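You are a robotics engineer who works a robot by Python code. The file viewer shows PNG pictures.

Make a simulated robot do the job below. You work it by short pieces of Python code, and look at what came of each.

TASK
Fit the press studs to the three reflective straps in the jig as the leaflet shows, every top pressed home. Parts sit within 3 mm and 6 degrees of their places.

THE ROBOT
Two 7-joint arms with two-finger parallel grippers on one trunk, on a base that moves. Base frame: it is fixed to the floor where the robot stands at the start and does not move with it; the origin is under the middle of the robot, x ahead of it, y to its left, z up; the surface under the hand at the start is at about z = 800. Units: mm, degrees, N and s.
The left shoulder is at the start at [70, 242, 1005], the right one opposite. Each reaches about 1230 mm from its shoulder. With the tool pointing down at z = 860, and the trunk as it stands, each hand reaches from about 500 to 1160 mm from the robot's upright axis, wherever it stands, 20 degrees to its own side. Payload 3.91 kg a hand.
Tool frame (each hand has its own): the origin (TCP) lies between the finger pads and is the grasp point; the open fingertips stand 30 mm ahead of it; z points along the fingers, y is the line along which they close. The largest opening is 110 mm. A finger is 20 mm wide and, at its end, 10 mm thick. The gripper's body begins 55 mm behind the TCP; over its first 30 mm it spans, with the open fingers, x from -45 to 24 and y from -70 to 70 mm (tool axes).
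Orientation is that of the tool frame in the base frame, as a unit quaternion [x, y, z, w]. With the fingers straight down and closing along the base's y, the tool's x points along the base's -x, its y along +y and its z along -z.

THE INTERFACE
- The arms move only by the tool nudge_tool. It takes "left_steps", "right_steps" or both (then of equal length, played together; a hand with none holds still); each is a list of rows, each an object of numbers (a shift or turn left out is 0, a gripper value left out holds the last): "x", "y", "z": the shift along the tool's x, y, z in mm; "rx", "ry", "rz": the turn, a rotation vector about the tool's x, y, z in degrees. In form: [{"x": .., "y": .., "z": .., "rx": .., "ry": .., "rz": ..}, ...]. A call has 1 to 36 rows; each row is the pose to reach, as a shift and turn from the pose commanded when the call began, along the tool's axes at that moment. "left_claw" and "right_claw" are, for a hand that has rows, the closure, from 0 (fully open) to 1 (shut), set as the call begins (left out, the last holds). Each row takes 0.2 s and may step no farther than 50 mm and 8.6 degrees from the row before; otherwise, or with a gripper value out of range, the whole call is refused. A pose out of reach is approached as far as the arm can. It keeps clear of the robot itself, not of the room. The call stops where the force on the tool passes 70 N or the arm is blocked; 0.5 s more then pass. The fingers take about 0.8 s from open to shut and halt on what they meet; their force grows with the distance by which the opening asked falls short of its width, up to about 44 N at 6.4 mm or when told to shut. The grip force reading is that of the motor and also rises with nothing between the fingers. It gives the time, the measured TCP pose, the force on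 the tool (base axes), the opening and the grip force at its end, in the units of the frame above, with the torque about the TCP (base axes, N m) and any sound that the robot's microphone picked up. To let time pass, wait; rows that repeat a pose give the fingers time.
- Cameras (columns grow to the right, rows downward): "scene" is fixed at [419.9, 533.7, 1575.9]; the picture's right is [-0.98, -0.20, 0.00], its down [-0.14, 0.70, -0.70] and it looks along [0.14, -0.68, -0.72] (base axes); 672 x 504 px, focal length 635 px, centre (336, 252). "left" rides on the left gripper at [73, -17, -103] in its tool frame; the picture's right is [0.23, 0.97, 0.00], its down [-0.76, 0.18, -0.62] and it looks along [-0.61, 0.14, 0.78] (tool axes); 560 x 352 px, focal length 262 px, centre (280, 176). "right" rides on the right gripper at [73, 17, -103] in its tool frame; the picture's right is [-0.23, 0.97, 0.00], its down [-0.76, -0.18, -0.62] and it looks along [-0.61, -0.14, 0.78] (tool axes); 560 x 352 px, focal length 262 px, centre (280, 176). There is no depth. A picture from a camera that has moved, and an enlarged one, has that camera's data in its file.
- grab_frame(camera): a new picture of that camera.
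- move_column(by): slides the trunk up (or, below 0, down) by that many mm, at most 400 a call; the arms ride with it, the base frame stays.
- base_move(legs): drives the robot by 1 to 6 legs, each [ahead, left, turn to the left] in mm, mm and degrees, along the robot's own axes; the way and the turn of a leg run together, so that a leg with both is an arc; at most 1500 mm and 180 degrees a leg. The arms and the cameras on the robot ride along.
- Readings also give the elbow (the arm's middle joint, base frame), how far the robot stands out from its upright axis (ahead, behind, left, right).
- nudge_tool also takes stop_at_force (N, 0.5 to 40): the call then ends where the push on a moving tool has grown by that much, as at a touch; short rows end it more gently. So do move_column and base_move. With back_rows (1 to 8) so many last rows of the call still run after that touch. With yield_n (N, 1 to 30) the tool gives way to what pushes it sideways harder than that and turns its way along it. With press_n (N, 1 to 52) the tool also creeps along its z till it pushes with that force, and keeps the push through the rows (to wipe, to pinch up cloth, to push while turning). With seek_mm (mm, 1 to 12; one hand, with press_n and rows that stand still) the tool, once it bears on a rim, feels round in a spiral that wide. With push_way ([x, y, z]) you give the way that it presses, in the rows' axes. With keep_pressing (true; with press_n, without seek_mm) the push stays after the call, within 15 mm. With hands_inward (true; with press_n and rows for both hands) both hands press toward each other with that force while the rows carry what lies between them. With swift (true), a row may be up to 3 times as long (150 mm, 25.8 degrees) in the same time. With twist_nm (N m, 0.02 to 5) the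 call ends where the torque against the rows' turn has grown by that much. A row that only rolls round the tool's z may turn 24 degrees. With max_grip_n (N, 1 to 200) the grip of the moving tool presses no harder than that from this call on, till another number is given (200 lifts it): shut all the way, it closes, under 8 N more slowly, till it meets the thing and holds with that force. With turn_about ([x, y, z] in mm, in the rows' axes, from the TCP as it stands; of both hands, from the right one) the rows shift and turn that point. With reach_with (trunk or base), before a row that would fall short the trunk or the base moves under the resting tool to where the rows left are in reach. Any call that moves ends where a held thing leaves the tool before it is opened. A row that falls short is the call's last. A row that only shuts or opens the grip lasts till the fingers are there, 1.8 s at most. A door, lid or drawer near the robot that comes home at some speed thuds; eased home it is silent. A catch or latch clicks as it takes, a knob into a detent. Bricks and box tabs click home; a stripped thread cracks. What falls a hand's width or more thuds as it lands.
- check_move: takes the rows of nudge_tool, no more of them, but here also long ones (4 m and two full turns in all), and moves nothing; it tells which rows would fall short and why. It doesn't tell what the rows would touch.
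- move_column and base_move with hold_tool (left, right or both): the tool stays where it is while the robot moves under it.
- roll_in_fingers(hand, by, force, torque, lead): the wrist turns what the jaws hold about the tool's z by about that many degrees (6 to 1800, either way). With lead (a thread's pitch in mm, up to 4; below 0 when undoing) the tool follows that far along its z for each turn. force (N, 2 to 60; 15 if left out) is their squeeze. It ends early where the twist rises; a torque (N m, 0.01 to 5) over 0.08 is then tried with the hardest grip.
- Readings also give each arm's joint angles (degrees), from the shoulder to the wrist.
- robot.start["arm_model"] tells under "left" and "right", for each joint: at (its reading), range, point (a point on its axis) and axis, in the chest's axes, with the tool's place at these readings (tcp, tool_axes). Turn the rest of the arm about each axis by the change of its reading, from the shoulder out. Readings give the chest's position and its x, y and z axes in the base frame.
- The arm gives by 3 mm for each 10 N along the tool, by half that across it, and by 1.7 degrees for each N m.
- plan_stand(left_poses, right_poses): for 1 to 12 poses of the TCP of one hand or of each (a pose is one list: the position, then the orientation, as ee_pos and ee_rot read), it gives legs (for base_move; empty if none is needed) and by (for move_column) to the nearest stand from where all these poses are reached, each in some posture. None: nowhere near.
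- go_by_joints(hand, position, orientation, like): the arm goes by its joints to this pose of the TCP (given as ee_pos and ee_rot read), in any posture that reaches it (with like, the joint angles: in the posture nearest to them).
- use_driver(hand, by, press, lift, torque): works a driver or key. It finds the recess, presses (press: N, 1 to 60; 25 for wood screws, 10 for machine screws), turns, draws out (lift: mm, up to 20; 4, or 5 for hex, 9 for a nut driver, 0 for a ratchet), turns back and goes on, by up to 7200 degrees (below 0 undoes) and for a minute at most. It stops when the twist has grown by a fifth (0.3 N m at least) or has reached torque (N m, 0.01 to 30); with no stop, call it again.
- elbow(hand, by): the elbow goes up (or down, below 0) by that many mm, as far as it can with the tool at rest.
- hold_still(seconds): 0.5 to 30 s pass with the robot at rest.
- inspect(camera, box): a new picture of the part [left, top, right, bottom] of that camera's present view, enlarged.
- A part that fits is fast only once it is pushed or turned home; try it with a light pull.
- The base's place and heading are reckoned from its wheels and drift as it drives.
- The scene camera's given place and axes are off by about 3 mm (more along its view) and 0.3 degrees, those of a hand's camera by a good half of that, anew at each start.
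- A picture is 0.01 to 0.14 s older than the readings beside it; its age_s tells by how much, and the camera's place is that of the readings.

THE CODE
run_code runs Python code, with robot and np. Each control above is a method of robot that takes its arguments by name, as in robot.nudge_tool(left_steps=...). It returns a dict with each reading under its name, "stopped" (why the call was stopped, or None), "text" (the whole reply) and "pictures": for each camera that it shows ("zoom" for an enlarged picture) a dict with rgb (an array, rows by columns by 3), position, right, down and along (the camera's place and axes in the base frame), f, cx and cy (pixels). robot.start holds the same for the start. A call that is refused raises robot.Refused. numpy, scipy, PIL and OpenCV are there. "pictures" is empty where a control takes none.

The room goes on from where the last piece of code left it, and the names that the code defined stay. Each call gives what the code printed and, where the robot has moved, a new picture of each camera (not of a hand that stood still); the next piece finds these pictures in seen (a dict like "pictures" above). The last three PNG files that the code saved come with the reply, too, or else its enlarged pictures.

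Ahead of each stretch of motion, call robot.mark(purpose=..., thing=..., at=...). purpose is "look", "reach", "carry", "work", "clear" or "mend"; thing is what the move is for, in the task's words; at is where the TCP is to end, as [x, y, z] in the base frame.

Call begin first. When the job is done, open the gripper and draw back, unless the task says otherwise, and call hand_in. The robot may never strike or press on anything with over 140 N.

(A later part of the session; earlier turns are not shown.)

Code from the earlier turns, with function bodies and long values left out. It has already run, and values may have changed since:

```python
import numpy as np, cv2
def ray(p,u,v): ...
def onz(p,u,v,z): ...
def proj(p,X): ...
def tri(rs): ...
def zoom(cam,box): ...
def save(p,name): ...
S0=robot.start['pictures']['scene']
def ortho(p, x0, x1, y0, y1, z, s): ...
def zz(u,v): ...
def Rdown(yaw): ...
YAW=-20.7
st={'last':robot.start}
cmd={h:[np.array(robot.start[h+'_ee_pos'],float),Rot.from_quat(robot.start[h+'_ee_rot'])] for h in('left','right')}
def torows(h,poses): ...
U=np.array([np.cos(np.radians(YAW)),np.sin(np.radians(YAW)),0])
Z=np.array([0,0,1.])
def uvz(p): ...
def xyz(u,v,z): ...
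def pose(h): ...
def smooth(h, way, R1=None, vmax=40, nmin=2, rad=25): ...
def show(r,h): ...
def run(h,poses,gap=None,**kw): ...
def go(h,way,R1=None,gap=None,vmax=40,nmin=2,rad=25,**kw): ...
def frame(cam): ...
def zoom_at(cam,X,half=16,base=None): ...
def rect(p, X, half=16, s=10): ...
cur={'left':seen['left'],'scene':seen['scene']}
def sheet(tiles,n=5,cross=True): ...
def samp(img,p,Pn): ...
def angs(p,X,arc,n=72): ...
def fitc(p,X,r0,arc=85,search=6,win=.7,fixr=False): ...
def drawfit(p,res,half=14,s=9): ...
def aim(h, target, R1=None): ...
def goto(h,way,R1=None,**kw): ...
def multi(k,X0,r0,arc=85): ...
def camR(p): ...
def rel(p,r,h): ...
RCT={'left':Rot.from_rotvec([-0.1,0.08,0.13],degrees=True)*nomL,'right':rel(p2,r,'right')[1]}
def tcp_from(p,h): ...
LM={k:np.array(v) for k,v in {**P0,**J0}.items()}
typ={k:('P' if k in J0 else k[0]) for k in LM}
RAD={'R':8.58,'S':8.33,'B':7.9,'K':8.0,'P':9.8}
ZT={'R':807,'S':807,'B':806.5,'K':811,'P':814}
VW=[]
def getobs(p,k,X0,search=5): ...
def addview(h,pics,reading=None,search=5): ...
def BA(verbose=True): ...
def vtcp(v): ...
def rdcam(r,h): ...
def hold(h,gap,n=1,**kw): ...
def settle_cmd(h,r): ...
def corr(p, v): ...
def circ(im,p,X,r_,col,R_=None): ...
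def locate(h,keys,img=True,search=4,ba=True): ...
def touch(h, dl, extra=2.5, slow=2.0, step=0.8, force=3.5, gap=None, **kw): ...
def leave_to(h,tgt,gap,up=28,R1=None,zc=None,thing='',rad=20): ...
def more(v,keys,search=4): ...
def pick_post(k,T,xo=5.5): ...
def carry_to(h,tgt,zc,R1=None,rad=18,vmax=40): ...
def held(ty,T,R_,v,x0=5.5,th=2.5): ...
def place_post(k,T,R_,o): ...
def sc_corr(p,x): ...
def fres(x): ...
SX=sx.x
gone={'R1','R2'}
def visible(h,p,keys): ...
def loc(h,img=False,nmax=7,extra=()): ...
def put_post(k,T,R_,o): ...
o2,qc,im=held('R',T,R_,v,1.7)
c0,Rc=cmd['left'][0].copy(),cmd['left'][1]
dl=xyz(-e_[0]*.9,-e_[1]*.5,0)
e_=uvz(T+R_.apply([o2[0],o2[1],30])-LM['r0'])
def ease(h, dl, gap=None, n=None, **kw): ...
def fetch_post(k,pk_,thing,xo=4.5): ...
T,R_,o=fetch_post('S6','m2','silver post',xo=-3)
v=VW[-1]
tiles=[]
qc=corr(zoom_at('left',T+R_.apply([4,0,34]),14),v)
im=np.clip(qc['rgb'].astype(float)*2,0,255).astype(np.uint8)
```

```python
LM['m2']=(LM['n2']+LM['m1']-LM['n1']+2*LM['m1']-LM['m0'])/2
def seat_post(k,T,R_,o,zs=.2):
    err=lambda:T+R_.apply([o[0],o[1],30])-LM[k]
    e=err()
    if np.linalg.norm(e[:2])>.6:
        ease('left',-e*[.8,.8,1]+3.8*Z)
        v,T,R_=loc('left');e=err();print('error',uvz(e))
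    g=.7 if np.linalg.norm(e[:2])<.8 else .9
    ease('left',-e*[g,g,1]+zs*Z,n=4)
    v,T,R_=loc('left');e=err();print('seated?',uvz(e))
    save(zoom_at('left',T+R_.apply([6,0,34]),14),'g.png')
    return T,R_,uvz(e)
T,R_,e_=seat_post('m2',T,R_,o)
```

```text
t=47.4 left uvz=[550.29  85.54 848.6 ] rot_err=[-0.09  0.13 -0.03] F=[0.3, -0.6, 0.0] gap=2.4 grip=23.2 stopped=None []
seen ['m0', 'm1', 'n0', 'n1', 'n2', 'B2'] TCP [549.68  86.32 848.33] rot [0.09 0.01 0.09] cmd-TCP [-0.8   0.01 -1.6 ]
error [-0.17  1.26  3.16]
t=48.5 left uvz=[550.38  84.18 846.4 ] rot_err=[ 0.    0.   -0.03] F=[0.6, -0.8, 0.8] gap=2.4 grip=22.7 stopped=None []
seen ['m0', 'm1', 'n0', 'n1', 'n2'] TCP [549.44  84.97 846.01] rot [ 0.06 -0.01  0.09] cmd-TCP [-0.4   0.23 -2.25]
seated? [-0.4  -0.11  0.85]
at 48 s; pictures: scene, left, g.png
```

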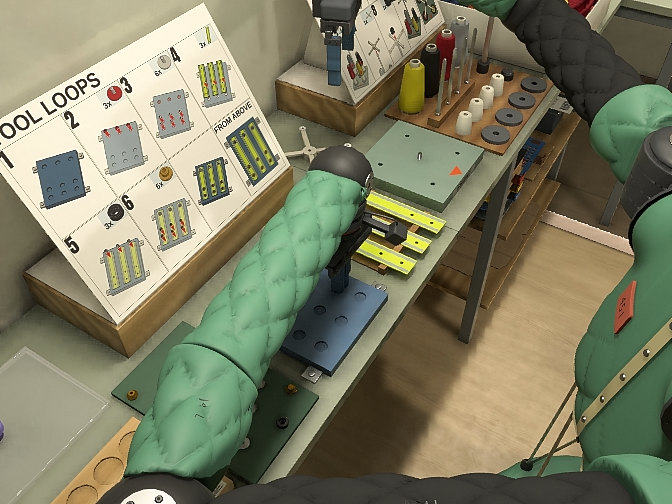

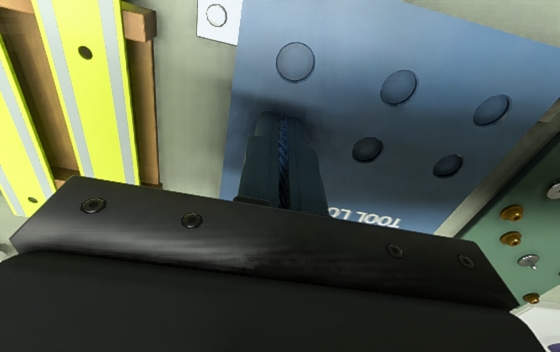

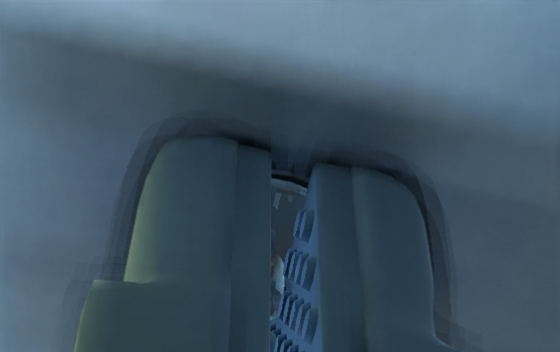

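```python
cmd['left'][0][2]+=1.8
OFS={'left':xyz(-.4,.4,0)}
def eff(h,T,w=.7):
    E=T.copy();E[:2]=(1-w)*T[:2]+w*(cmd[h][0]-OFS[h])[:2];return E
def learn(h,T,a=.35): OFS[h][:2]=(1-a)*OFS[h][:2]+a*(cmd[h][0]-T)[:2]
def fetch_post(k,pk_,thing,xo=4.5):
    robot.mark(purpose='reach',thing=thing,at=[float(x) for x in LM[k]+xo*U+30*Z])
    leave_to('left',LM[k]+xo*U+44*Z+OFS['left'],12,zc=880,rad=16)
    v,T,R_=loc('left')
    dl=LM[k]+xo*U+29.8*Z-eff('left',T);print('dl',uvz(dl))
    ease('left',dl)
    gone.add(k)
    v,T,R_=loc('left');o=R_.inv().apply(LM[k]-T);print('part in tool',o);learn('left',T)
    q1=zoom_at('left',T+R_.apply([4,0,30]),14)
    if abs(o[1])>3 or abs(o[2]-30)>1.3 or abs(o[0])>7.5:
        save(q1,'f.png');raise Exception('check the pick')
    hold('left',0)
    assert 2<st['last']['left_finger_gap']<4.5
    robot.mark(purpose='carry',thing=thing,at=[float(x) for x in LM[pk_]+o[0]*U+30*Z])
    carry_to('left',LM[pk_]+o[0]*U+38*Z+OFS['left'],876,rad=16)
    v,T,R_=loc('left')
    o2,qc,im=held(k[0],T,R_,v,o[0],2.0+30-o[2])
    if not (abs(o2[0]-o[0])<.7 and abs(o2[1])<.5): print('held fit differs');o2=np.array([o[0],0,0])
    o2[2]=o[2]
    circ(im,qc,LM[pk_],RAD['P'],(255,255,0));save(np.hstack([q1['rgb'],im]),'f.png')
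    print('error',uvz(T+R_.apply([o2[0],o2[1],30])-LM[pk_]))
    return T,R_,o2
def seat_post(k,T,R_,o,zs=.2):
    err=lambda T:T+R_.apply([o[0],o[1],30])-LM[k]
    e=err(eff('left',T))
    if np.linalg.norm((err(T)-e)[:2])>.5 or np.linalg.norm(e[:2])>.8:
        ease('left',-e+3.8*Z)
        v,T,R_=loc('left');learn('left',T);e=err(T);print('error',uvz(e))
    ease('left',-e*[.85,.85,1]+zs*Z,n=4)
    v,T,R_=loc('left');e=err(T);print('seated?',uvz(e))
    save(zoom_at('left',T+R_.apply([6,0,34]),14),'g.png')
    return T,R_,uvz(e)
T,R_,o=fetch_post('S4','n2','silver post')
T,R_,e_=seat_post('n2',T,R_,o)
```

```text
t=52.8 left uvz=[647.   393.71 853.5 ] rot_err=[ 0.02  0.11 -0.03] F=[0.6, 0.6, 0.4] gap=11.5 grip=0.3 stopped=None []
seen ['B5', 'S5'] TCP [646.19 393.02 852.9 ] rot [ 0.1   0.18 -0.03] cmd-TCP [-2.08  3.41  1.73]
dl [ -0.41   1.08 -12.55]
t=54.2 left uvz=[645.31 396.5  841.9 ] rot_err=[ 0.02  0.11 -0.03] F=[-0.1, -0.2, 0.3] gap=11.5 grip=0.1 stopped=None []
seen ['B5', 'S5'] TCP [644.46 396.09 841.67] rot [ 0.    0.11 -0.01] cmd-TCP [-0.75  1.43  0.41]
part in tool [ 4.28  0.18 31.13]
t=55.5 left uvz=[645.33 396.72 841.6 ] rot_err=[-0.07  0.25 -0.03] F=[-0.8, 0.2, 0.3] gap=2.6 grip=23.0 stopped=None []
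t=59.1 left uvz=[518.4  84.5 852.8] rot_err=[ 0.04  0.23 -0.03] F=[-0.1, 0.5, -0.2] gap=2.6 grip=23.3 stopped=None []
seen ['S3', 'm0', 'm1', 'n0'] TCP [517.4   84.47 852.33] rot [-0.08  0.11  0.14] cmd-TCP [-1.02  1.17  0.95]
held [ 4.24  1.07 30.86] 0.12443355267701506 24
held fit differs
error [ 0.37 -0.52  6.89]
t=60.2 left uvz=[518.08  85.34 847.3 ] rot_err=[ 0.04  0.23 -0.03] F=[-0.6, -0.3, 0.0] gap=2.6 grip=23.0 stopped=None []
seen ['S3', 'm0', 'n0'] TCP [517.2   85.57 846.92] rot [-0.06  0.18  0.14] cmd-TCP [-0.84  0.26 -0.33]
seated? [0.04 0.53 1.42]
at 60 s; pictures: scene, left, f.png, g.png
```

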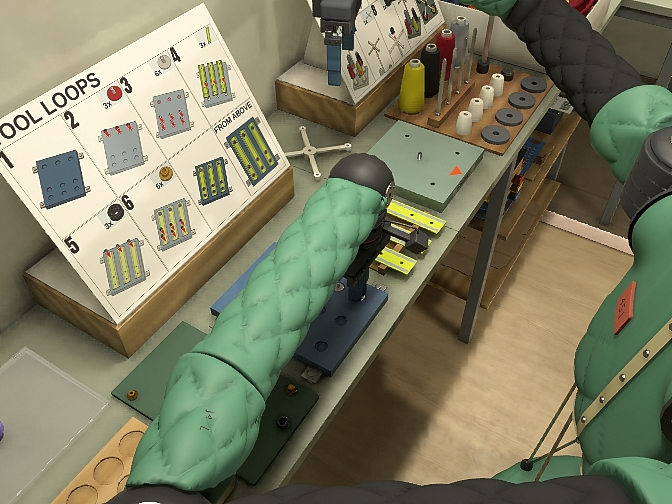

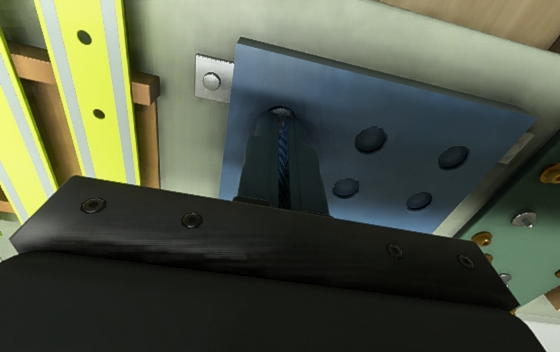

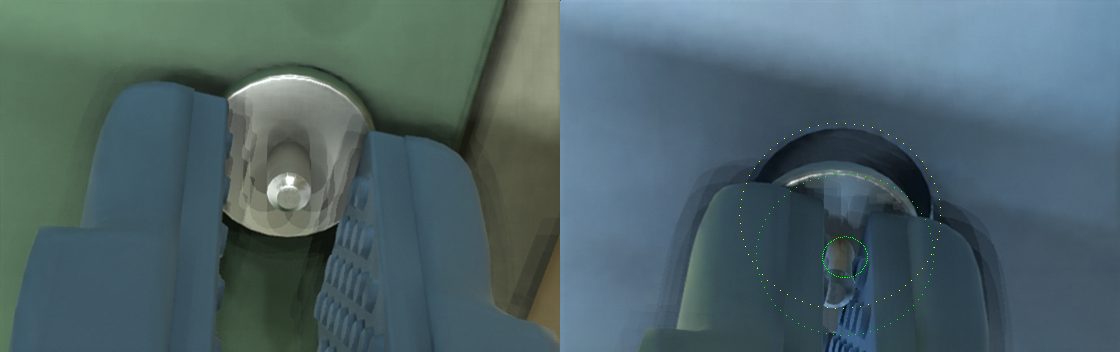

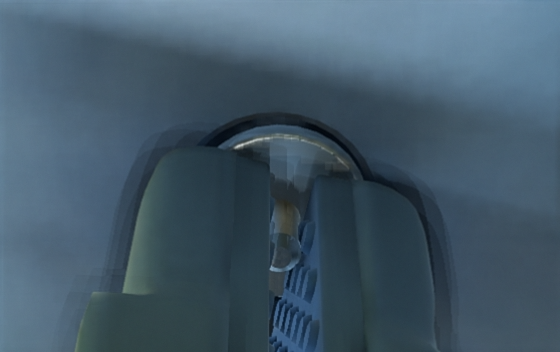

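```python
def fetch_post(k,pk_,thing,xo=4.5):
    robot.mark(purpose='reach',thing=thing,at=[float(x) for x in LM[k]+xo*U+30*Z])
    leave_to('left',LM[k]+xo*U+44*Z+OFS['left'],12,zc=880,rad=16)
    v,T,R_=loc('left')
    E=eff('left',T);E[2]=.5*T[2]+.5*(cmd['left'][0][2]+.2)
    dl=LM[k]+xo*U+29.8*Z-E;print('dl',uvz(dl))
    ease('left',dl)
    gone.add(k)
    v,T,R_=loc('left');o=R_.inv().apply(LM[k]-T);print('part in tool',o);learn('left',T)
    q1=zoom_at('left',T+R_.apply([4,0,30]),14)
    if abs(o[1])>3 or abs(o[2]-30)>1.6 or abs(o[0])>7.5:
        save(q1,'f.png');raise Exception('check the pick')
    hold('left',0)
    assert 2<st['last']['left_finger_gap']<4.5
    robot.mark(purpose='carry',thing=thing,at=[float(x) for x in LM[pk_]+o[0]*U+30*Z])
    carry_to('left',LM[pk_]+o[0]*U+39*Z+OFS['left'],876,rad=16)
    v,T,R_=loc('left')
    o2=np.array([o[0],0,o[2]]);qc=corr(zoom_at('left',T+R_.apply([8,0,34]),14),v);im=qc['rgb'].copy()
    circ(im,qc,T+R_.apply(o2),RAD[k[0]],(0,255,0))
    circ(im,qc,LM[pk_],RAD['P'],(255,255,0));save(np.hstack([q1['rgb'],im]),'f.png')
    print('error',uvz(T+R_.apply(o2)-LM[pk_]))
    return T,R_,o2
def seat_post(k,T,R_,o,zs=.0):
    err=lambda T:T+R_.apply(o)-LM[k]
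    e=err(eff('left',T))
    if np.linalg.norm((err(T)-e)[:2])>.7 or np.linalg.norm(e[:2])>1:
        ease('left',-e+3.8*Z)
        v,T,R_=loc('left');learn('left',T);e=err(T);print('error',uvz(e))
    ease('left',-e*[.85,.85,1]+zs*Z,n=4)
    v,T,R_=loc('left');e=err(T);print('seated?',uvz(e))
    save(zoom_at('left',T+R_.apply([6,0,34]),14),'g.png')
    return T,R_,uvz(e)
gone|={'m2','n2'}
T,R_,o=fetch_post('S5','m1','silver post')
T,R_,e_=seat_post('m1',T,R_,o)
```

```text
t=63.7 left uvz=[637.86 343.22 854.8 ] rot_err=[-0.13 -0.09 -0.28] F=[0.2, 0.7, -0.3] gap=11.6 grip=0.0 stopped=None []
seen ['B4', 'B5', 'r0', 'B3'] TCP [637.34 342.72 854.96] rot [-0.05 -0.02  0.07] cmd-TCP [-0.84 -0.86 -0.38]
dl [ -0.15  -0.36 -14.57]
t=65.2 left uvz=[636.83 341.13 840.3 ] rot_err=[-0.04 -0.23 -0.28] F=[0.2, -0.5, 1.6] gap=11.6 grip=0.2 stopped=None []
seen ['B4', 'B5', 'B3'] TCP [636.62 341.05 840.89] rot [-0.04 -0.15  0.06] cmd-TCP [-0.28  0.45 -0.87]
part in tool [ 4.28  0.19 30.39]
t=66.6 left uvz=[637.3 341.3 840.7] rot_err=[ 0.11 -0.02 -0.28] F=[-0.3, 0.4, 1.5] gap=2.7 grip=23.0 stopped=None []
t=69.1 left uvz=[556.62 142.34 854.8 ] rot_err=[ 0.11 -0.02 -0.28] F=[0.0, 0.1, 0.5] gap=2.7 grip=22.7 stopped=None []
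seen ['B1', 'n1', 'S3', 'B2', 'm0', 'n0', 'B5'] TCP [556.06 142.34 853.86] rot [0.15 0.04 0.13] cmd-TCP [-0.59 -0.45  0.57]
error [-0.02  1.1   8.02]
t=70.2 left uvz=[557.88 141.   848.9 ] rot_err=[ 0.11 -0.02 -0.28] F=[0.3, 0.0, 0.5] gap=2.7 grip=23.6 stopped=None []
seen ['B1', 'n1', 'S3', 'm0', 'n0', 'B3'] TCP [557.68 141.44 849.73] rot [ 0.15 -0.05  0.11] cmd-TCP [-2.08  0.12  0.49]
error [1.61 0.18 3.9 ]
t=71.3 left uvz=[556.67 140.22 847.4 ] rot_err=[ 0.11 -0.02 -0.28] F=[0.0, 0.1, -0.3] gap=2.7 grip=23.3 stopped=None []
seen ['B1', 'n1', 'S3', 'm0', 'n0', 'B3'] TCP [555.62 141.35 846.38] rot [ 0.17 -0.03  0.12] cmd-TCP [-1.39  0.05 -0.06]
seated? [-0.51  0.13  0.5 ]
at 71 s; pictures: scene, left, f.png, g.png
```

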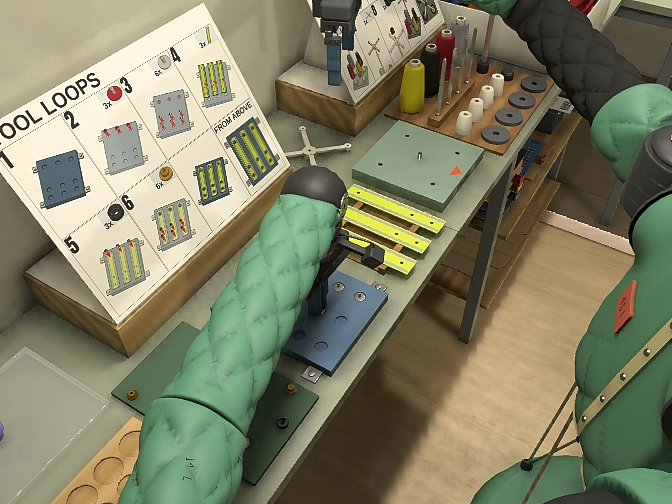

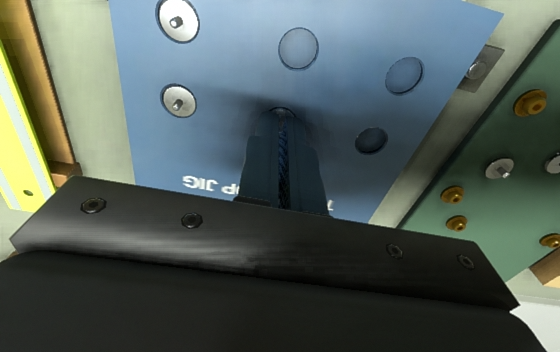

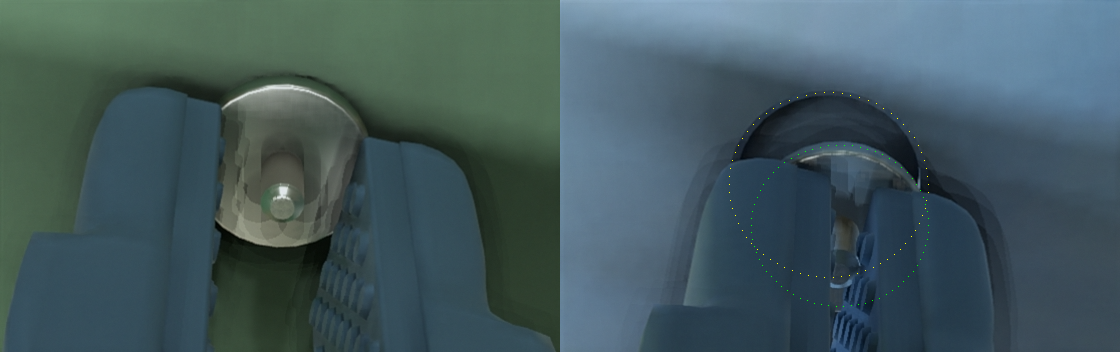

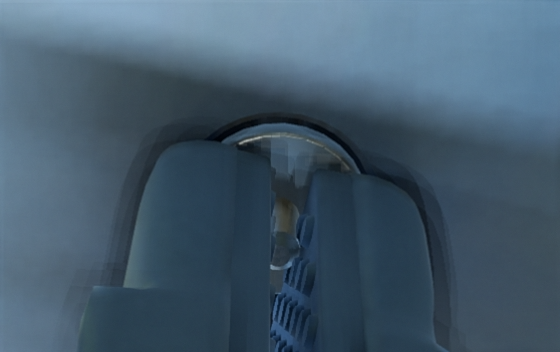

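```python
gone-={'m2','n2'}
def seat_post(k,T,R_,o,zs=-.2):
    err=lambda T:T+R_.apply(o)-LM[k]
    e=err(eff('left',T,.5))
    ease('left',-e+3.6*Z)
    v,T,R_=loc('left');learn('left',T,.25);e=err(T);print('error',uvz(e))
    ease('left',-e*[.8,.8,1]+zs*Z,n=3)
    v,T,R_=loc('left');e=err(T);print('seated?',uvz(e))
    save(zoom_at('left',T+R_.apply([6,0,34]),14),'g.png')
    return T,R_,uvz(e)
T,R_,o=fetch_post('S1','n1','silver post')
T,R_,e_=seat_post('n1',T,R_,o)
```

```text
t=74.5 left uvz=[522.47 378.41 855.3 ] rot_err=[ 0.27  0.18 -0.03] F=[-0.8, 0.0, 0.5] gap=11.8 grip=0.1 stopped=None []
seen ['S2', 'B1', 'S3'] TCP [521.63 376.97 855.33] rot [0.07 0.12 0.11] cmd-TCP [-1.68 -0.34 -0.72]
dl [ -0.16  -0.15 -14.69]
t=75.9 left uvz=[520.11 376.45 841.3 ] rot_err=[ 0.25  0.07 -0.03] F=[-0.4, 1.5, 2.5] gap=11.7 grip=0.1 stopped=None []
seen ['S2', 'B1', 'S3'] TCP [520.68 376.5  840.92] rot [0.13 0.01 0.16] cmd-TCP [-0.9  -0.01 -1.  ]
part in tool [ 4.25 -0.28 30.33]
t=76.6 left uvz=[519.92 376.38 841.5 ] rot_err=[-0.32  0.17 -0.15] F=[-1.1, 0.1, 4.2] gap=2.6 grip=18.9 stopped=None []
t=79.5 left uvz=[515.75 140.15 854.8 ] rot_err=[-0.23  0.04 -0.15] F=[-0.1, 0.6, -0.7] gap=2.6 grip=18.5 stopped=None []
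seen ['m2', 'n2', 'S2', 'B1', 'm0', 'S3'] TCP [515.98 138.96 853.83] rot [-0.21  0.03  0.05] cmd-TCP [-0.1   2.43  0.62]
error [-0.83 -2.26  8.01]
t=80.4 left uvz=[517.19 141.44 849.5 ] rot_err=[-0.23  0.04 -0.15] F=[-0.2, -0.5, 0.1] gap=2.6 grip=18.7 stopped=None []
seen ['m2', 'n2', 'S2', 'B1', 'n0', 'm0', 'S3'] TCP [517.06 141.52 849.58] rot [-0.25 -0.02  0.08] cmd-TCP [-0.78  1.06  0.47]
error [0.29 0.34 3.68]
t=81.3 left uvz=[518.13 140.94 848.4 ] rot_err=[-0.34  0.06 -0.15] F=[-1.5, -3.2, 3.0] gap=2.6 grip=18.3 stopped=None []
seen ['m2', 'n2', 'S2', 'B1', 'n0', 'm0', 'S3'] TCP [516.63 141.95 847.68] rot [-0.34 -0.03  0.07] cmd-TCP [-0.59  0.36 -1.51]
seated? [-0.15  0.77  1.7 ]
at 81 s; pictures: scene, left, f.png, g.png
```

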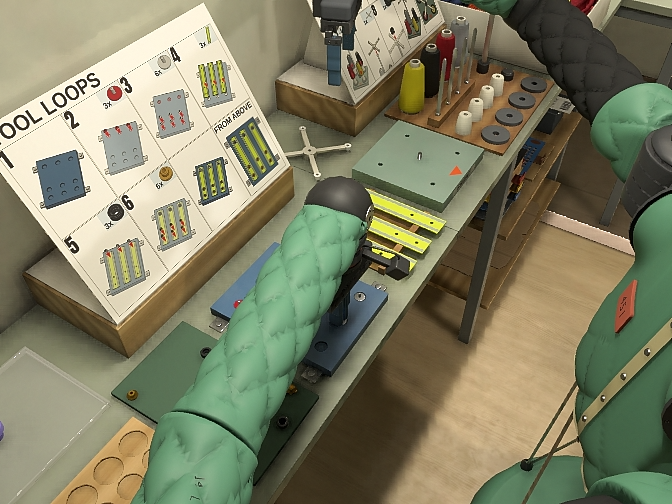

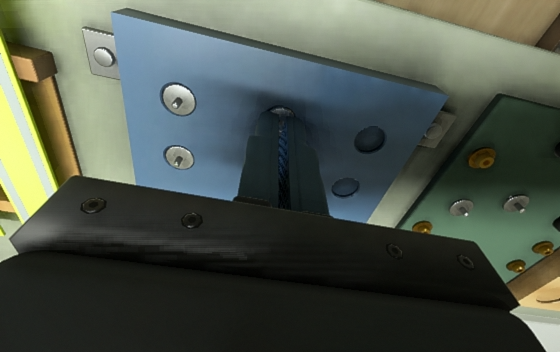

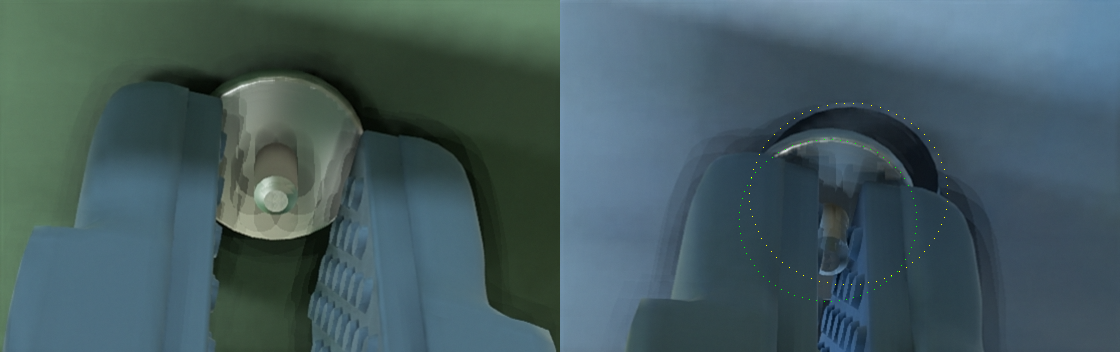

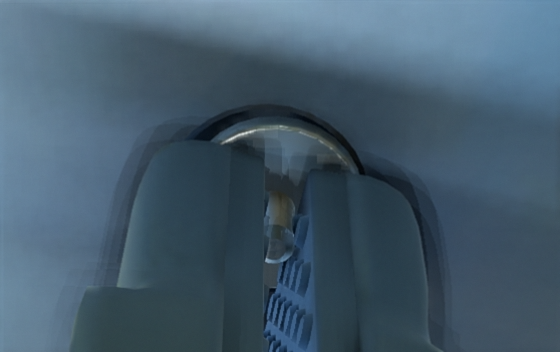

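```python
def finish_post(k,T,R_,o,e_):
    for i in range(2):
        if e_[2]<1.15:break
        F=np.array(st['last']['left_wrist_force'])
        ease('left',-xyz(e_[0],e_[1],0)-(0 if F[2]>2 else e_[2]-.3)*Z,n=2)
        v,T,R_=loc('left');e_=uvz(T+R_.apply(o)-LM[k]);print('seated?',e_)
    save(zoom_at('left',T+R_.apply([6,0,34]),14),'g.png')
    return T,R_,e_
T,R_,e_=finish_post('n1',T,R_,o,e_)
```

```text
t=81.7 left uvz=[516.26 141.09 845.9 ] rot_err=[-0.34  0.06 -0.15] F=[-0.3, -1.4, 1.0] gap=2.6 grip=18.4 stopped=None []
seen ['m2', 'n2', 'S2', 'B1', 'n0', 'm0', 'S3'] TCP [516.64 141.66 846.27] rot [-0.34 -0.01  0.11] cmd-TCP [-0.45 -0.13 -0.1 ]
seated? [-0.12  0.52  0.29]
at 82 s; pictures: scene, g.png
```

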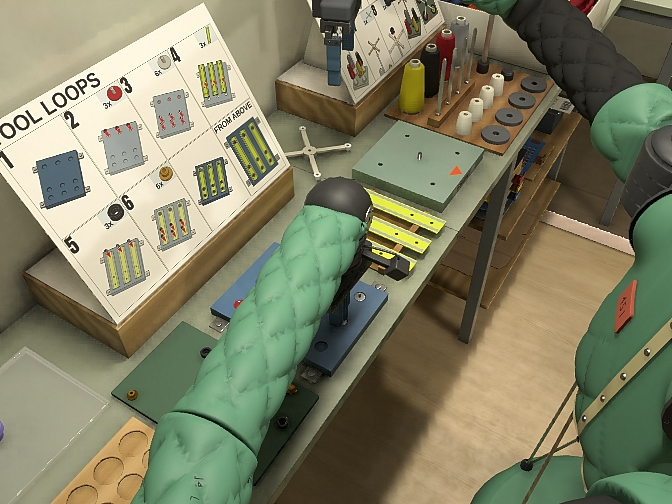

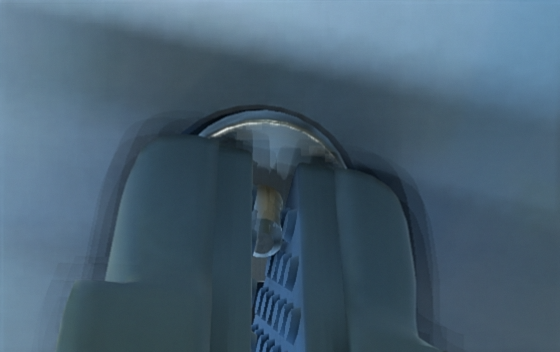

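```python
T,R_,o=fetch_post('S2','m0','silver post')
T,R_,e_=seat_post('m0',T,R_,o)
T,R_,e_=finish_post('m0',T,R_,o,e_)
```

```text
t=84.5 left uvz=[544.91 328.09 851.9 ] rot_err=[-0.32  0.17 -0.15] F=[0.0, 0.2, -0.2] gap=11.8 grip=0.0 stopped=None []
seen ['B4', 'B2', 'B1', 'm0', 'S3'] TCP [544.21 328.47 852.39] rot [-0.23  0.01  0.16] cmd-TCP [-0.29  1.96  2.2 ]
dl [  0.25   0.43 -13.21]
t=86.0 left uvz=[545.71 329.36 841.7 ] rot_err=[-0.32  0.17 -0.15] F=[-0.2, -0.8, 0.2] gap=11.8 grip=0.1 stopped=None []
seen ['B4', 'B2', 'B1', 'S3'] TCP [544.81 329.02 841.52] rot [-0.23  0.07  0.1 ] cmd-TCP [-0.64  1.83 -0.14]
part in tool [ 4.39  1.06 30.93]
t=86.9 left uvz=[545.86 329.52 841.8 ] rot_err=[ 0.02  0.11 -0.03] F=[0.7, 1.3, 0.2] gap=2.3 grip=43.6 stopped=None []
t=88.8 left uvz=[556.64 195.48 856.1 ] rot_err=[ 0.02  0.11 -0.03] F=[-0.6, 0.4, 0.8] gap=2.7 grip=24.0 stopped=None []
seen ['m1', 'm2', 'B4', 'B5', 'B2', 'B1', 'n0'] TCP [556.42 196.83 856.52] rot [-0.08 -0.    0.13] cmd-TCP [-1.44  1.22 -1.83]
error [ 0.65 -0.27  9.89]
t=89.8 left uvz=[556.14 196.79 847.6 ] rot_err=[ 0.02  0.11 -0.03] F=[0.0, 0.0, 0.2] gap=2.7 grip=23.2 stopped=None []
seen ['m1', 'm2', 'B4', 'B5', 'B2', 'B1', 'n0'] TCP [555.33 197.01 848.08] rot [-0.01 -0.    0.12] cmd-TCP [-0.69  1.17  0.32]
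error [-0.47 -0.04  1.44]
t=90.6 left uvz=[557.03 196.7  847.9 ] rot_err=[ 0.02  0.11 -0.03] F=[-0.3, -0.5, -0.7] gap=2.7 grip=23.2 stopped=None []
seen ['m1', 'm2', 'B4', 'B5', 'B1', 'B3'] TCP [556.43 197.53 847.59] rot [0.02 0.06 0.12] cmd-TCP [-1.42  0.69 -0.82]
seated? [0.6  0.5  0.91]
at 91 s; pictures: scene, left, f.png, g.png
```

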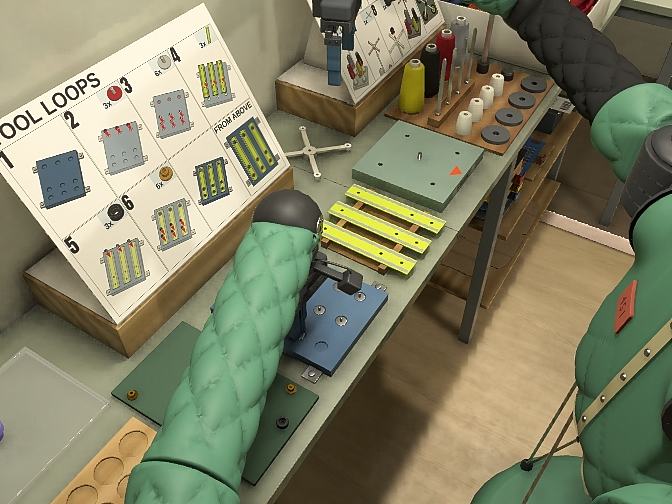

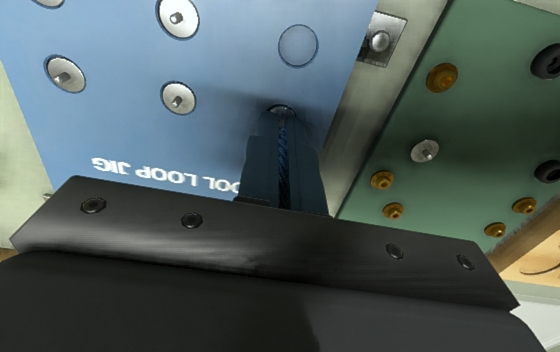

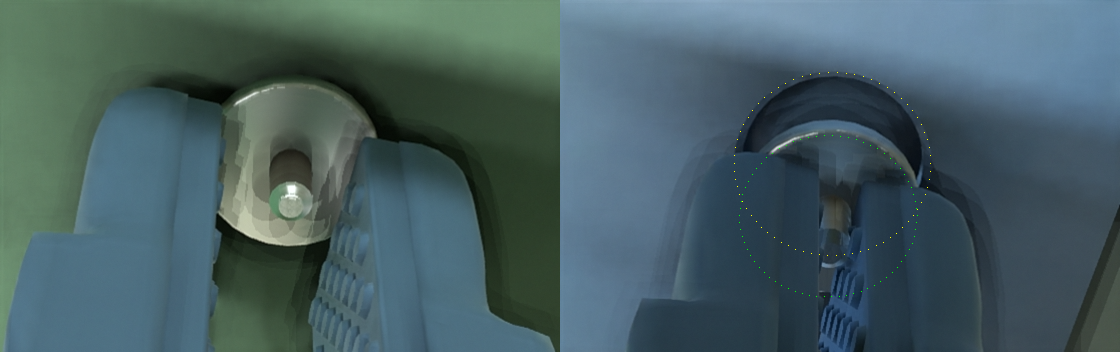

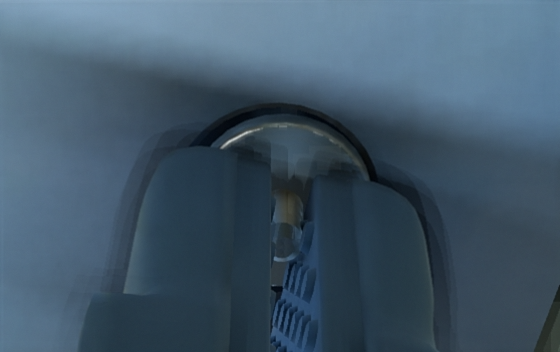

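```python
T,R_,o=fetch_post('S3','n0','silver post')
T,R_,e_=seat_post('n0',T,R_,o)
T,R_,e_=finish_post('n0',T,R_,o,e_)
```

```text
t=92.9 left uvz=[558.61 294.36 854.1 ] rot_err=[ 0.04  0.23 -0.03] F=[-0.5, 0.6, -0.9] gap=11.3 grip=0.0 stopped=None []
seen ['B4', 'B5', 'm0', 'B1'] TCP [558.68 293.58 854.79] rot [0.04 0.16 0.12] cmd-TCP [-1.06  0.47 -0.18]
dl [ -0.09  -0.13 -14.42]
t=94.2 left uvz=[557.83 293.31 840.5 ] rot_err=[ 0.04  0.23 -0.03] F=[-0.4, -0.6, 0.3] gap=11.3 grip=0.1 stopped=None []
seen ['B4', 'm0', 'B1'] TCP [558.35 293.04 840.99] rot [-0.04  0.03  0.14] cmd-TCP [-0.81  0.88 -0.8 ]
part in tool [ 4.45  0.07 30.42]
t=95.0 left uvz=[558.14 293.64 840.9 ] rot_err=[ 0.2  -0.15 -0.03] F=[1.8, -0.5, 3.7] gap=3.1 grip=17.6 stopped=None []
t=96.7 left uvz=[516.28 195.62 853.6 ] rot_err=[ 0.2  -0.15 -0.03] F=[-0.2, 0.3, 0.1] gap=3.1 grip=17.4 stopped=None []
seen ['n1', 'm1', 'm2', 'n2', 'B1'] TCP [517.24 196.21 853.31] rot [ 0.18 -0.4   0.13] cmd-TCP [-1.2   1.62  1.44]
error [ 0.59 -0.5   7.14]
t=97.6 left uvz=[517.99 196.48 851.1 ] rot_err=[ 0.2  -0.15 -0.03] F=[0.7, -0.3, -0.1] gap=3.1 grip=17.0 stopped=None []
seen ['n1', 'm1', 'm2', 'n2', 'B1'] TCP [517.63 196.59 850.63] rot [ 0.15 -0.29  0.1 ] cmd-TCP [-1.97  1.41  0.58]
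error [ 0.92 -0.16  4.45]
t=98.4 left uvz=[517.47 197.57 847.  ] rot_err=[ 0.2  -0.15 -0.03] F=[1.3, -0.9, 4.6] gap=3.1 grip=17.5 stopped=None []
seen ['n1', 'm1', 'm2', 'n2', 'B1'] TCP [516.72 197.15 846.4 ] rot [ 0.14 -0.29  0.1 ] cmd-TCP [-1.81  0.98  0.16]
seated? [0.03 0.39 0.21]
at 98 s; pictures: scene, left, f.png, g.png
```

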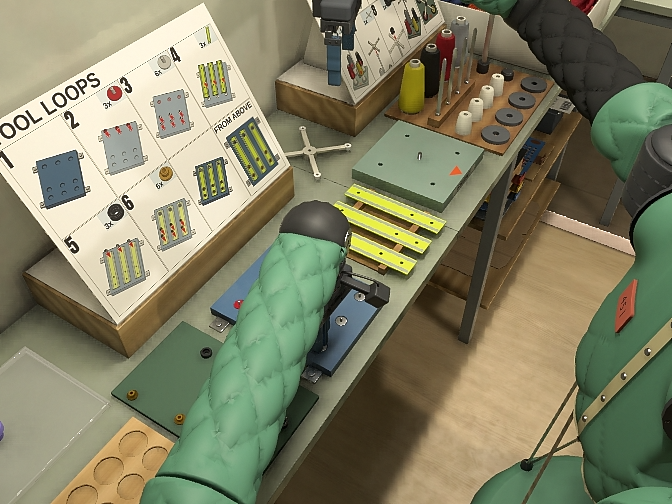

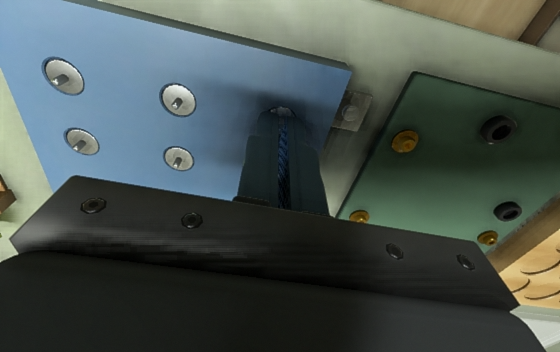

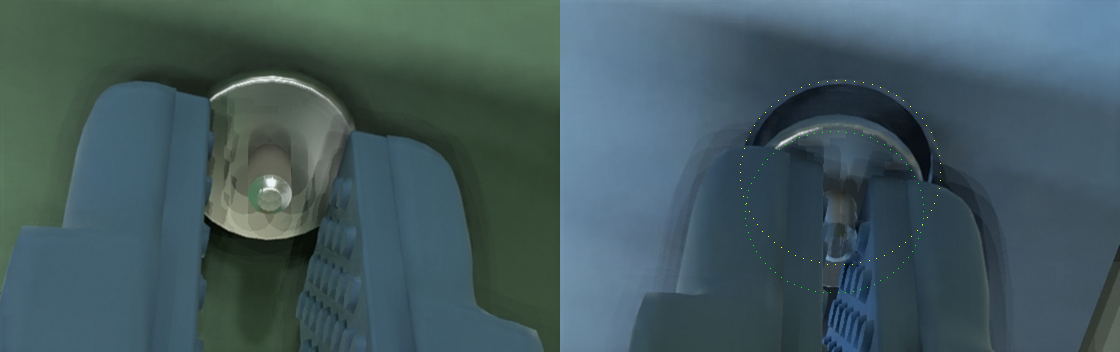

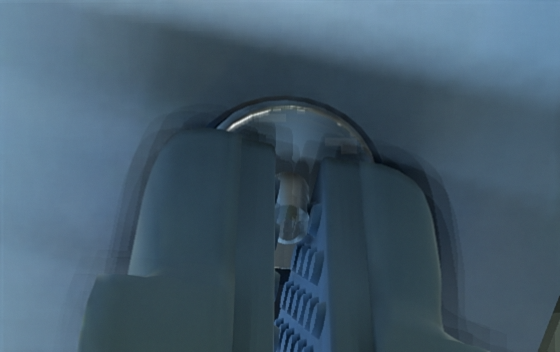

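```python
robot.mark(purpose='clear',thing='silver post',at=[float(x) for x in xyz(553,384.4,880)])
r=leave_to('left',xyz(553,384.4,880),12,zc=884,rad=22)
v,T,R_=loc('left')
e=sc_corr(zoom('scene',[300,170,460,290]),SX)
hp={'Ar':(106.5,245),'Am':(340,350),'An':(427,389.5),'Br':(176,169),'Bm':(405,268),'Bn':(490,304.5),'Cr':(246,94.5),'Cm':(470,188),'Cn':(553,222)}
H0={k:onz(e,*x,817.5) for k,x in hp.items()}
for k,x in H0.items():print(k,uvz(x))
for s_ in 'ABC':
    d=uvz(H0[s_+'r']-H0[s_+'n']);print(s_,np.linalg.norm(d),np.degrees(np.arctan2(d[1],d[0])))
print(uvz(LM['r0']-LM['n0']),uvz(LM['r2']-LM['n2']),ZT)
for uv in [(43,254),(92,205),(493,383),(451,437)]:print(uvz(onz(e,*uv,817.5)))
save(zoom('scene',[215,240,385,365]),'j.png')
save(zoom_at('left',LM['K2'],16),'k.png')
save(zoom('scene',[318,225,378,270]),'l.png')
```

```text
t=101.5 left uvz=[554.54 384.65 879.2 ] rot_err=[ 0.25  0.07 -0.15] F=[0.1, 0.4, 0.1] gap=12.0 grip=0.0 stopped=None []
seen ['B2', 'B3'] TCP [554.66 384.54 879.9 ] rot [ 0.01 -0.03  0.15] cmd-TCP [-1.66 -0.14  0.1 ]
Ar [640.02 -14.56 817.5 ]
Am [529.16 -13.12 817.5 ]
An [489.89 -12.43 817.5 ]
Br [640.33 -69.5  817.5 ]
Bm [529.51 -67.99 817.5 ]
Bn [490.5  -67.58 817.5 ]
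Cr [ 639.95 -127.06  817.5 ]
Cm [ 529.3  -125.25  817.5 ]
Cn [ 490.48 -124.96  817.5 ]
A 150.14464796052965 -0.8140786842909388
B 149.83908329861495 -0.7354478389396862
C 149.49102216588594 -0.8072619407463685
[149.85   0.45   0.  ] [149.82   0.46   0.  ] {'R': np.float64(811.0275891079748), 'S': np.float64(810.5800278636289), 'B': np.float64(810.333947819252), 'K': np.float64(817.2416421925788), 'P': np.float64(815.751098476131)}
[659.18   3.81 817.5 ]
[658.26 -31.71 817.5 ]
[469.66 -29.27 817.5 ]
[470.32   4.85 817.5 ]
at 102 s; pictures: scene, left, j.png, k.png, l.png
```

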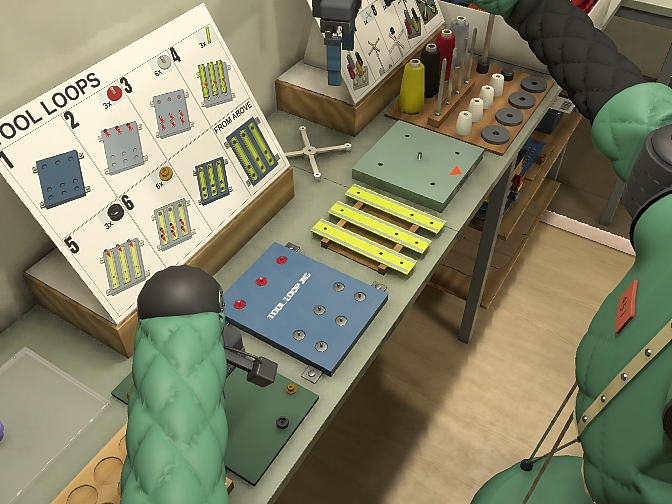

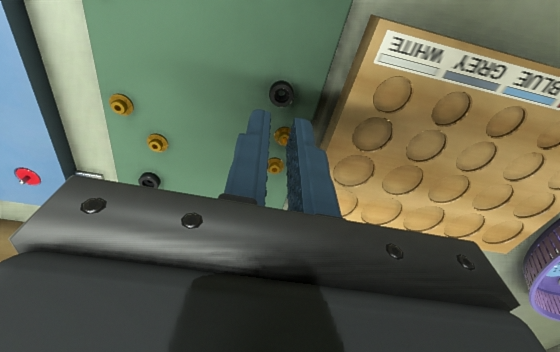

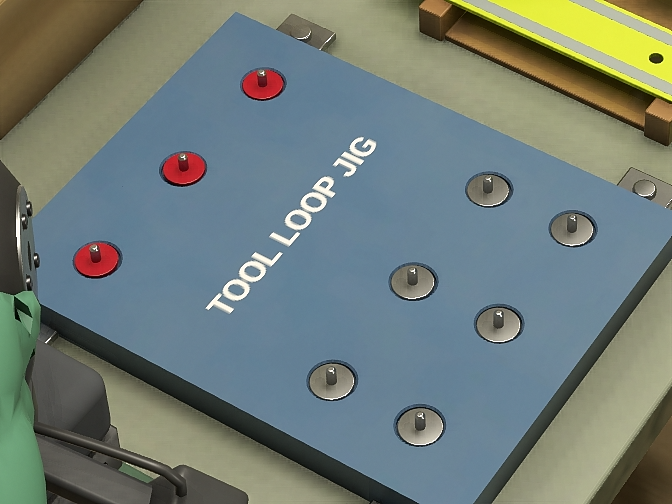

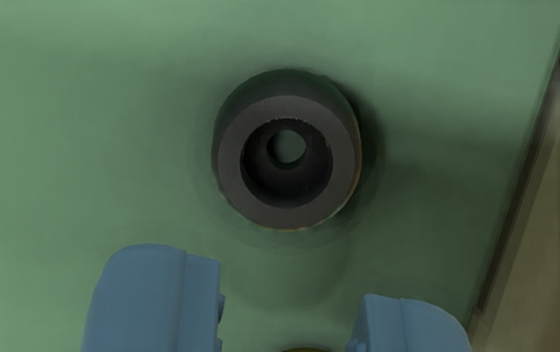

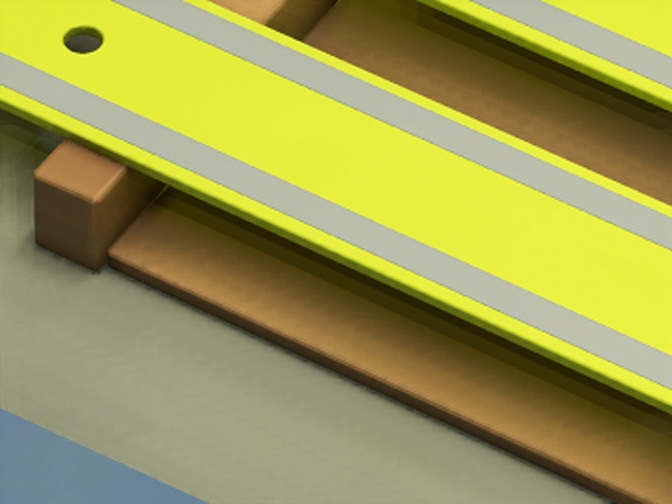

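```python
RS=Rdown(YAW-.8)
for k,x in H0.items():LM[k]=x.copy();typ[k]='H'
RAD['H']=3.1;ZT['H']=817.5
cmd['right']=[np.array([603.9,-428.1,1053.0]),Rdown(0)];OFS['right']=np.zeros(3)
def gpoint(s_): d=LM[s_+'r']-LM[s_+'n'];return LM[s_+'n']+52*d/np.linalg.norm(d)
G=gpoint('A')
robot.mark(purpose='reach',thing='reflective strap',at=[float(x) for x in G+26*Z])
r=go('right',[G+95*Z,G+52*Z],RS,gap=45,rad=30)
cur['right']=frame('right');T,R_=tcp_from(cur['right'],'right');print(uvz(T),rel(cur['right'],r,'right')[0],(rel(cur['right'],r,'right')[1]*RCT['right'].inv()).as_rotvec(degrees=True))
tiles=[]
for k in H0:
    uv=proj(cur['right'],LM[k]);print(k,uv)
fz=zoom('right',[200,70,360,170]);im=fz['rgb'].copy()
for sy in(-1,1):
    uv=proj(fz,T+R_.apply([10,sy*(r['right_finger_gap']/2+.9),30]));print(uv);cv2.drawMarker(im,tuple(int(x) for x in uv),(255,0,0),cv2.MARKER_CROSS,8,1)
save(cv2.resize(im,None,fx=2,fy=2),'f.png')
```

```text
t=104.9 right uvz=[558.12 -25.14 924.4 ] rot_err=[-0.32  0.17  3.45] F=[0.2, -1.0, 0.0] gap=45.5 grip=0.0 stopped=stopped in row 11 (right hand): the arm was blocked (forearm on something outside); the commanded pose is now the measured one []
[556.34 -24.6  925.11] [  73.87   16.36 -102.52] [-0.21 -0.04  0.15]
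Ar [306.52 165.68]
Am [291.86  44.99]
An [284.06 -21.48]
Br [252.64 173.2 ]
Bm [219.94  59.03]
Bn [202.14  -2.49]
Cr [198.65 180.2 ]
Cm [149.34  72.01]
Cn [122.71  14.71]
[130.49 195.08]
[426.04 131.63]
at 105 s; pictures: scene, right, f.png
```

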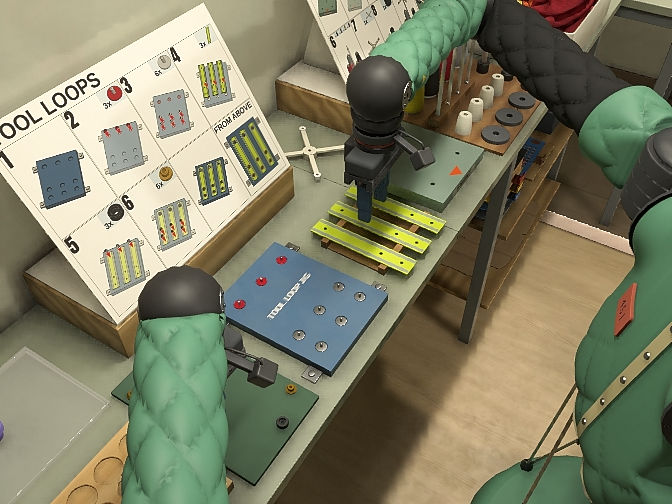

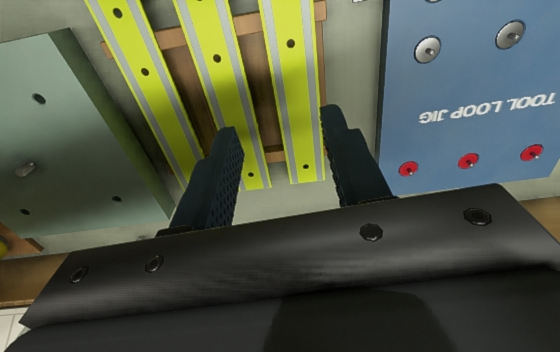

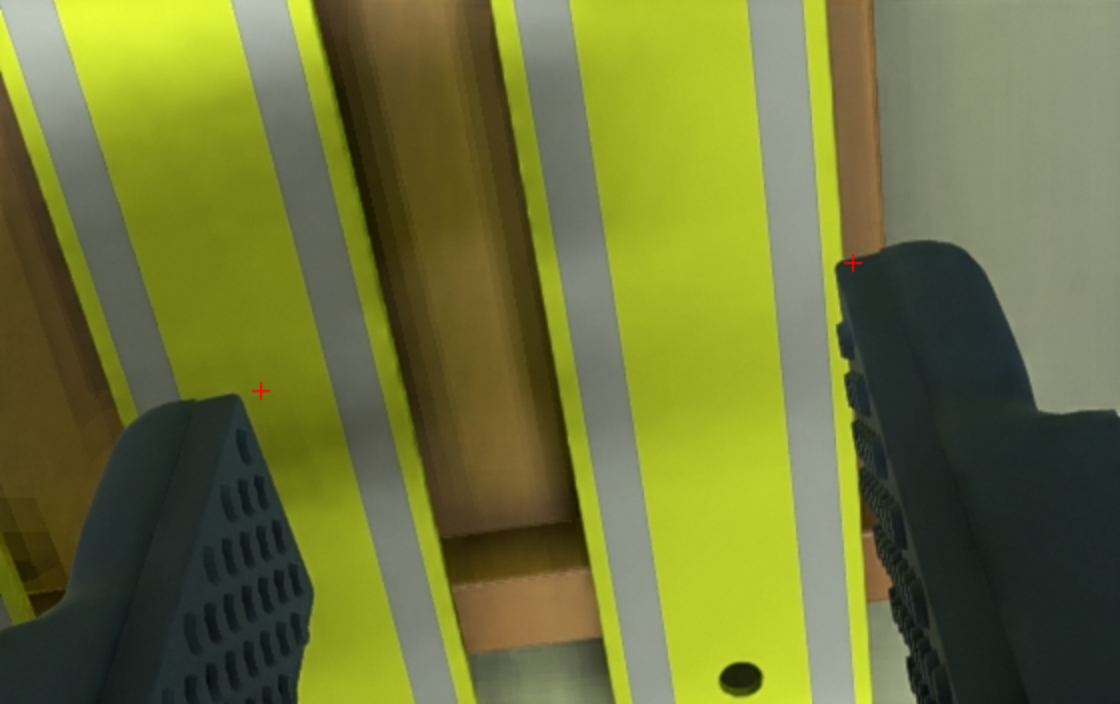

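```python
print(r['text'])
S1=frame('scene')
save(zoom('scene',[370,0,570,150]),'a.png')
save(zoom('scene',[430,0,550,90]),'b.png')
save(np.hstack([cv2.resize(x['rgb'][0:170,370:570],None,fx=3.2,fy=3.2,interpolation=cv2.INTER_CUBIC) for x in(S0,S1)]),'c.png')
```

```text
time_s: 104.9
left_ee_pos: [654.2, 164.3, 879.0]
left_ee_rot: [0.181, 0.984, 0.002, -0.001]
left_wrist_force: [0.5, -0.1, 0.2]
left_ft_torque: [0.02, 0.02, 0.01]
left_finger_gap: 12.0
left_grasp_force: 0.1
left_joint angles: [95.1, 48.7, -87.3, 119.9, 95.7, -93.9, 50.6]
left_elbow: [454.7, 624.5, 1038.6]
right_ee_pos: [513.2, -220.8, 924.4]
right_ee_rot: [0.15, 0.989, -0.003, -0.001]
right_wrist_force: [0.2, -1.0, 0.0]
right_ft_torque: [-0.01, -0.02, 0.01]
right_finger_gap: 45.5
right_grasp_force: 0.0
right_joint angles: [93.8, 60.1, -77.3, 137.2, -77.3, 99.6, -84.2]
right_elbow: [371.9, -692.6, 1028.4]
right joints allow a turn about the tool's z of: [260.0, -90.0]
the right forearm leant on something, up to 26 N
trunk travel left (down, up): [-446.0, 494.0]
robot x, y, heading: [0.2, 2.5, 0.1]
stands out: [709.0, 270.0, 704.0, 777.0]
chest position: [9.1, -1.2, 999.7]
chest axes: [[1.0, 0.0002, -0.0081], [-0.0002, 1.0, 0.0005], [0.0081, -0.0005, 1.0]]
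stops so far: 1
stopped in row 11 (right hand): the arm was blocked (forearm on something outside); the commanded pose is now the measured one
at 105 s; pictures: a.png, b.png, c.png
```

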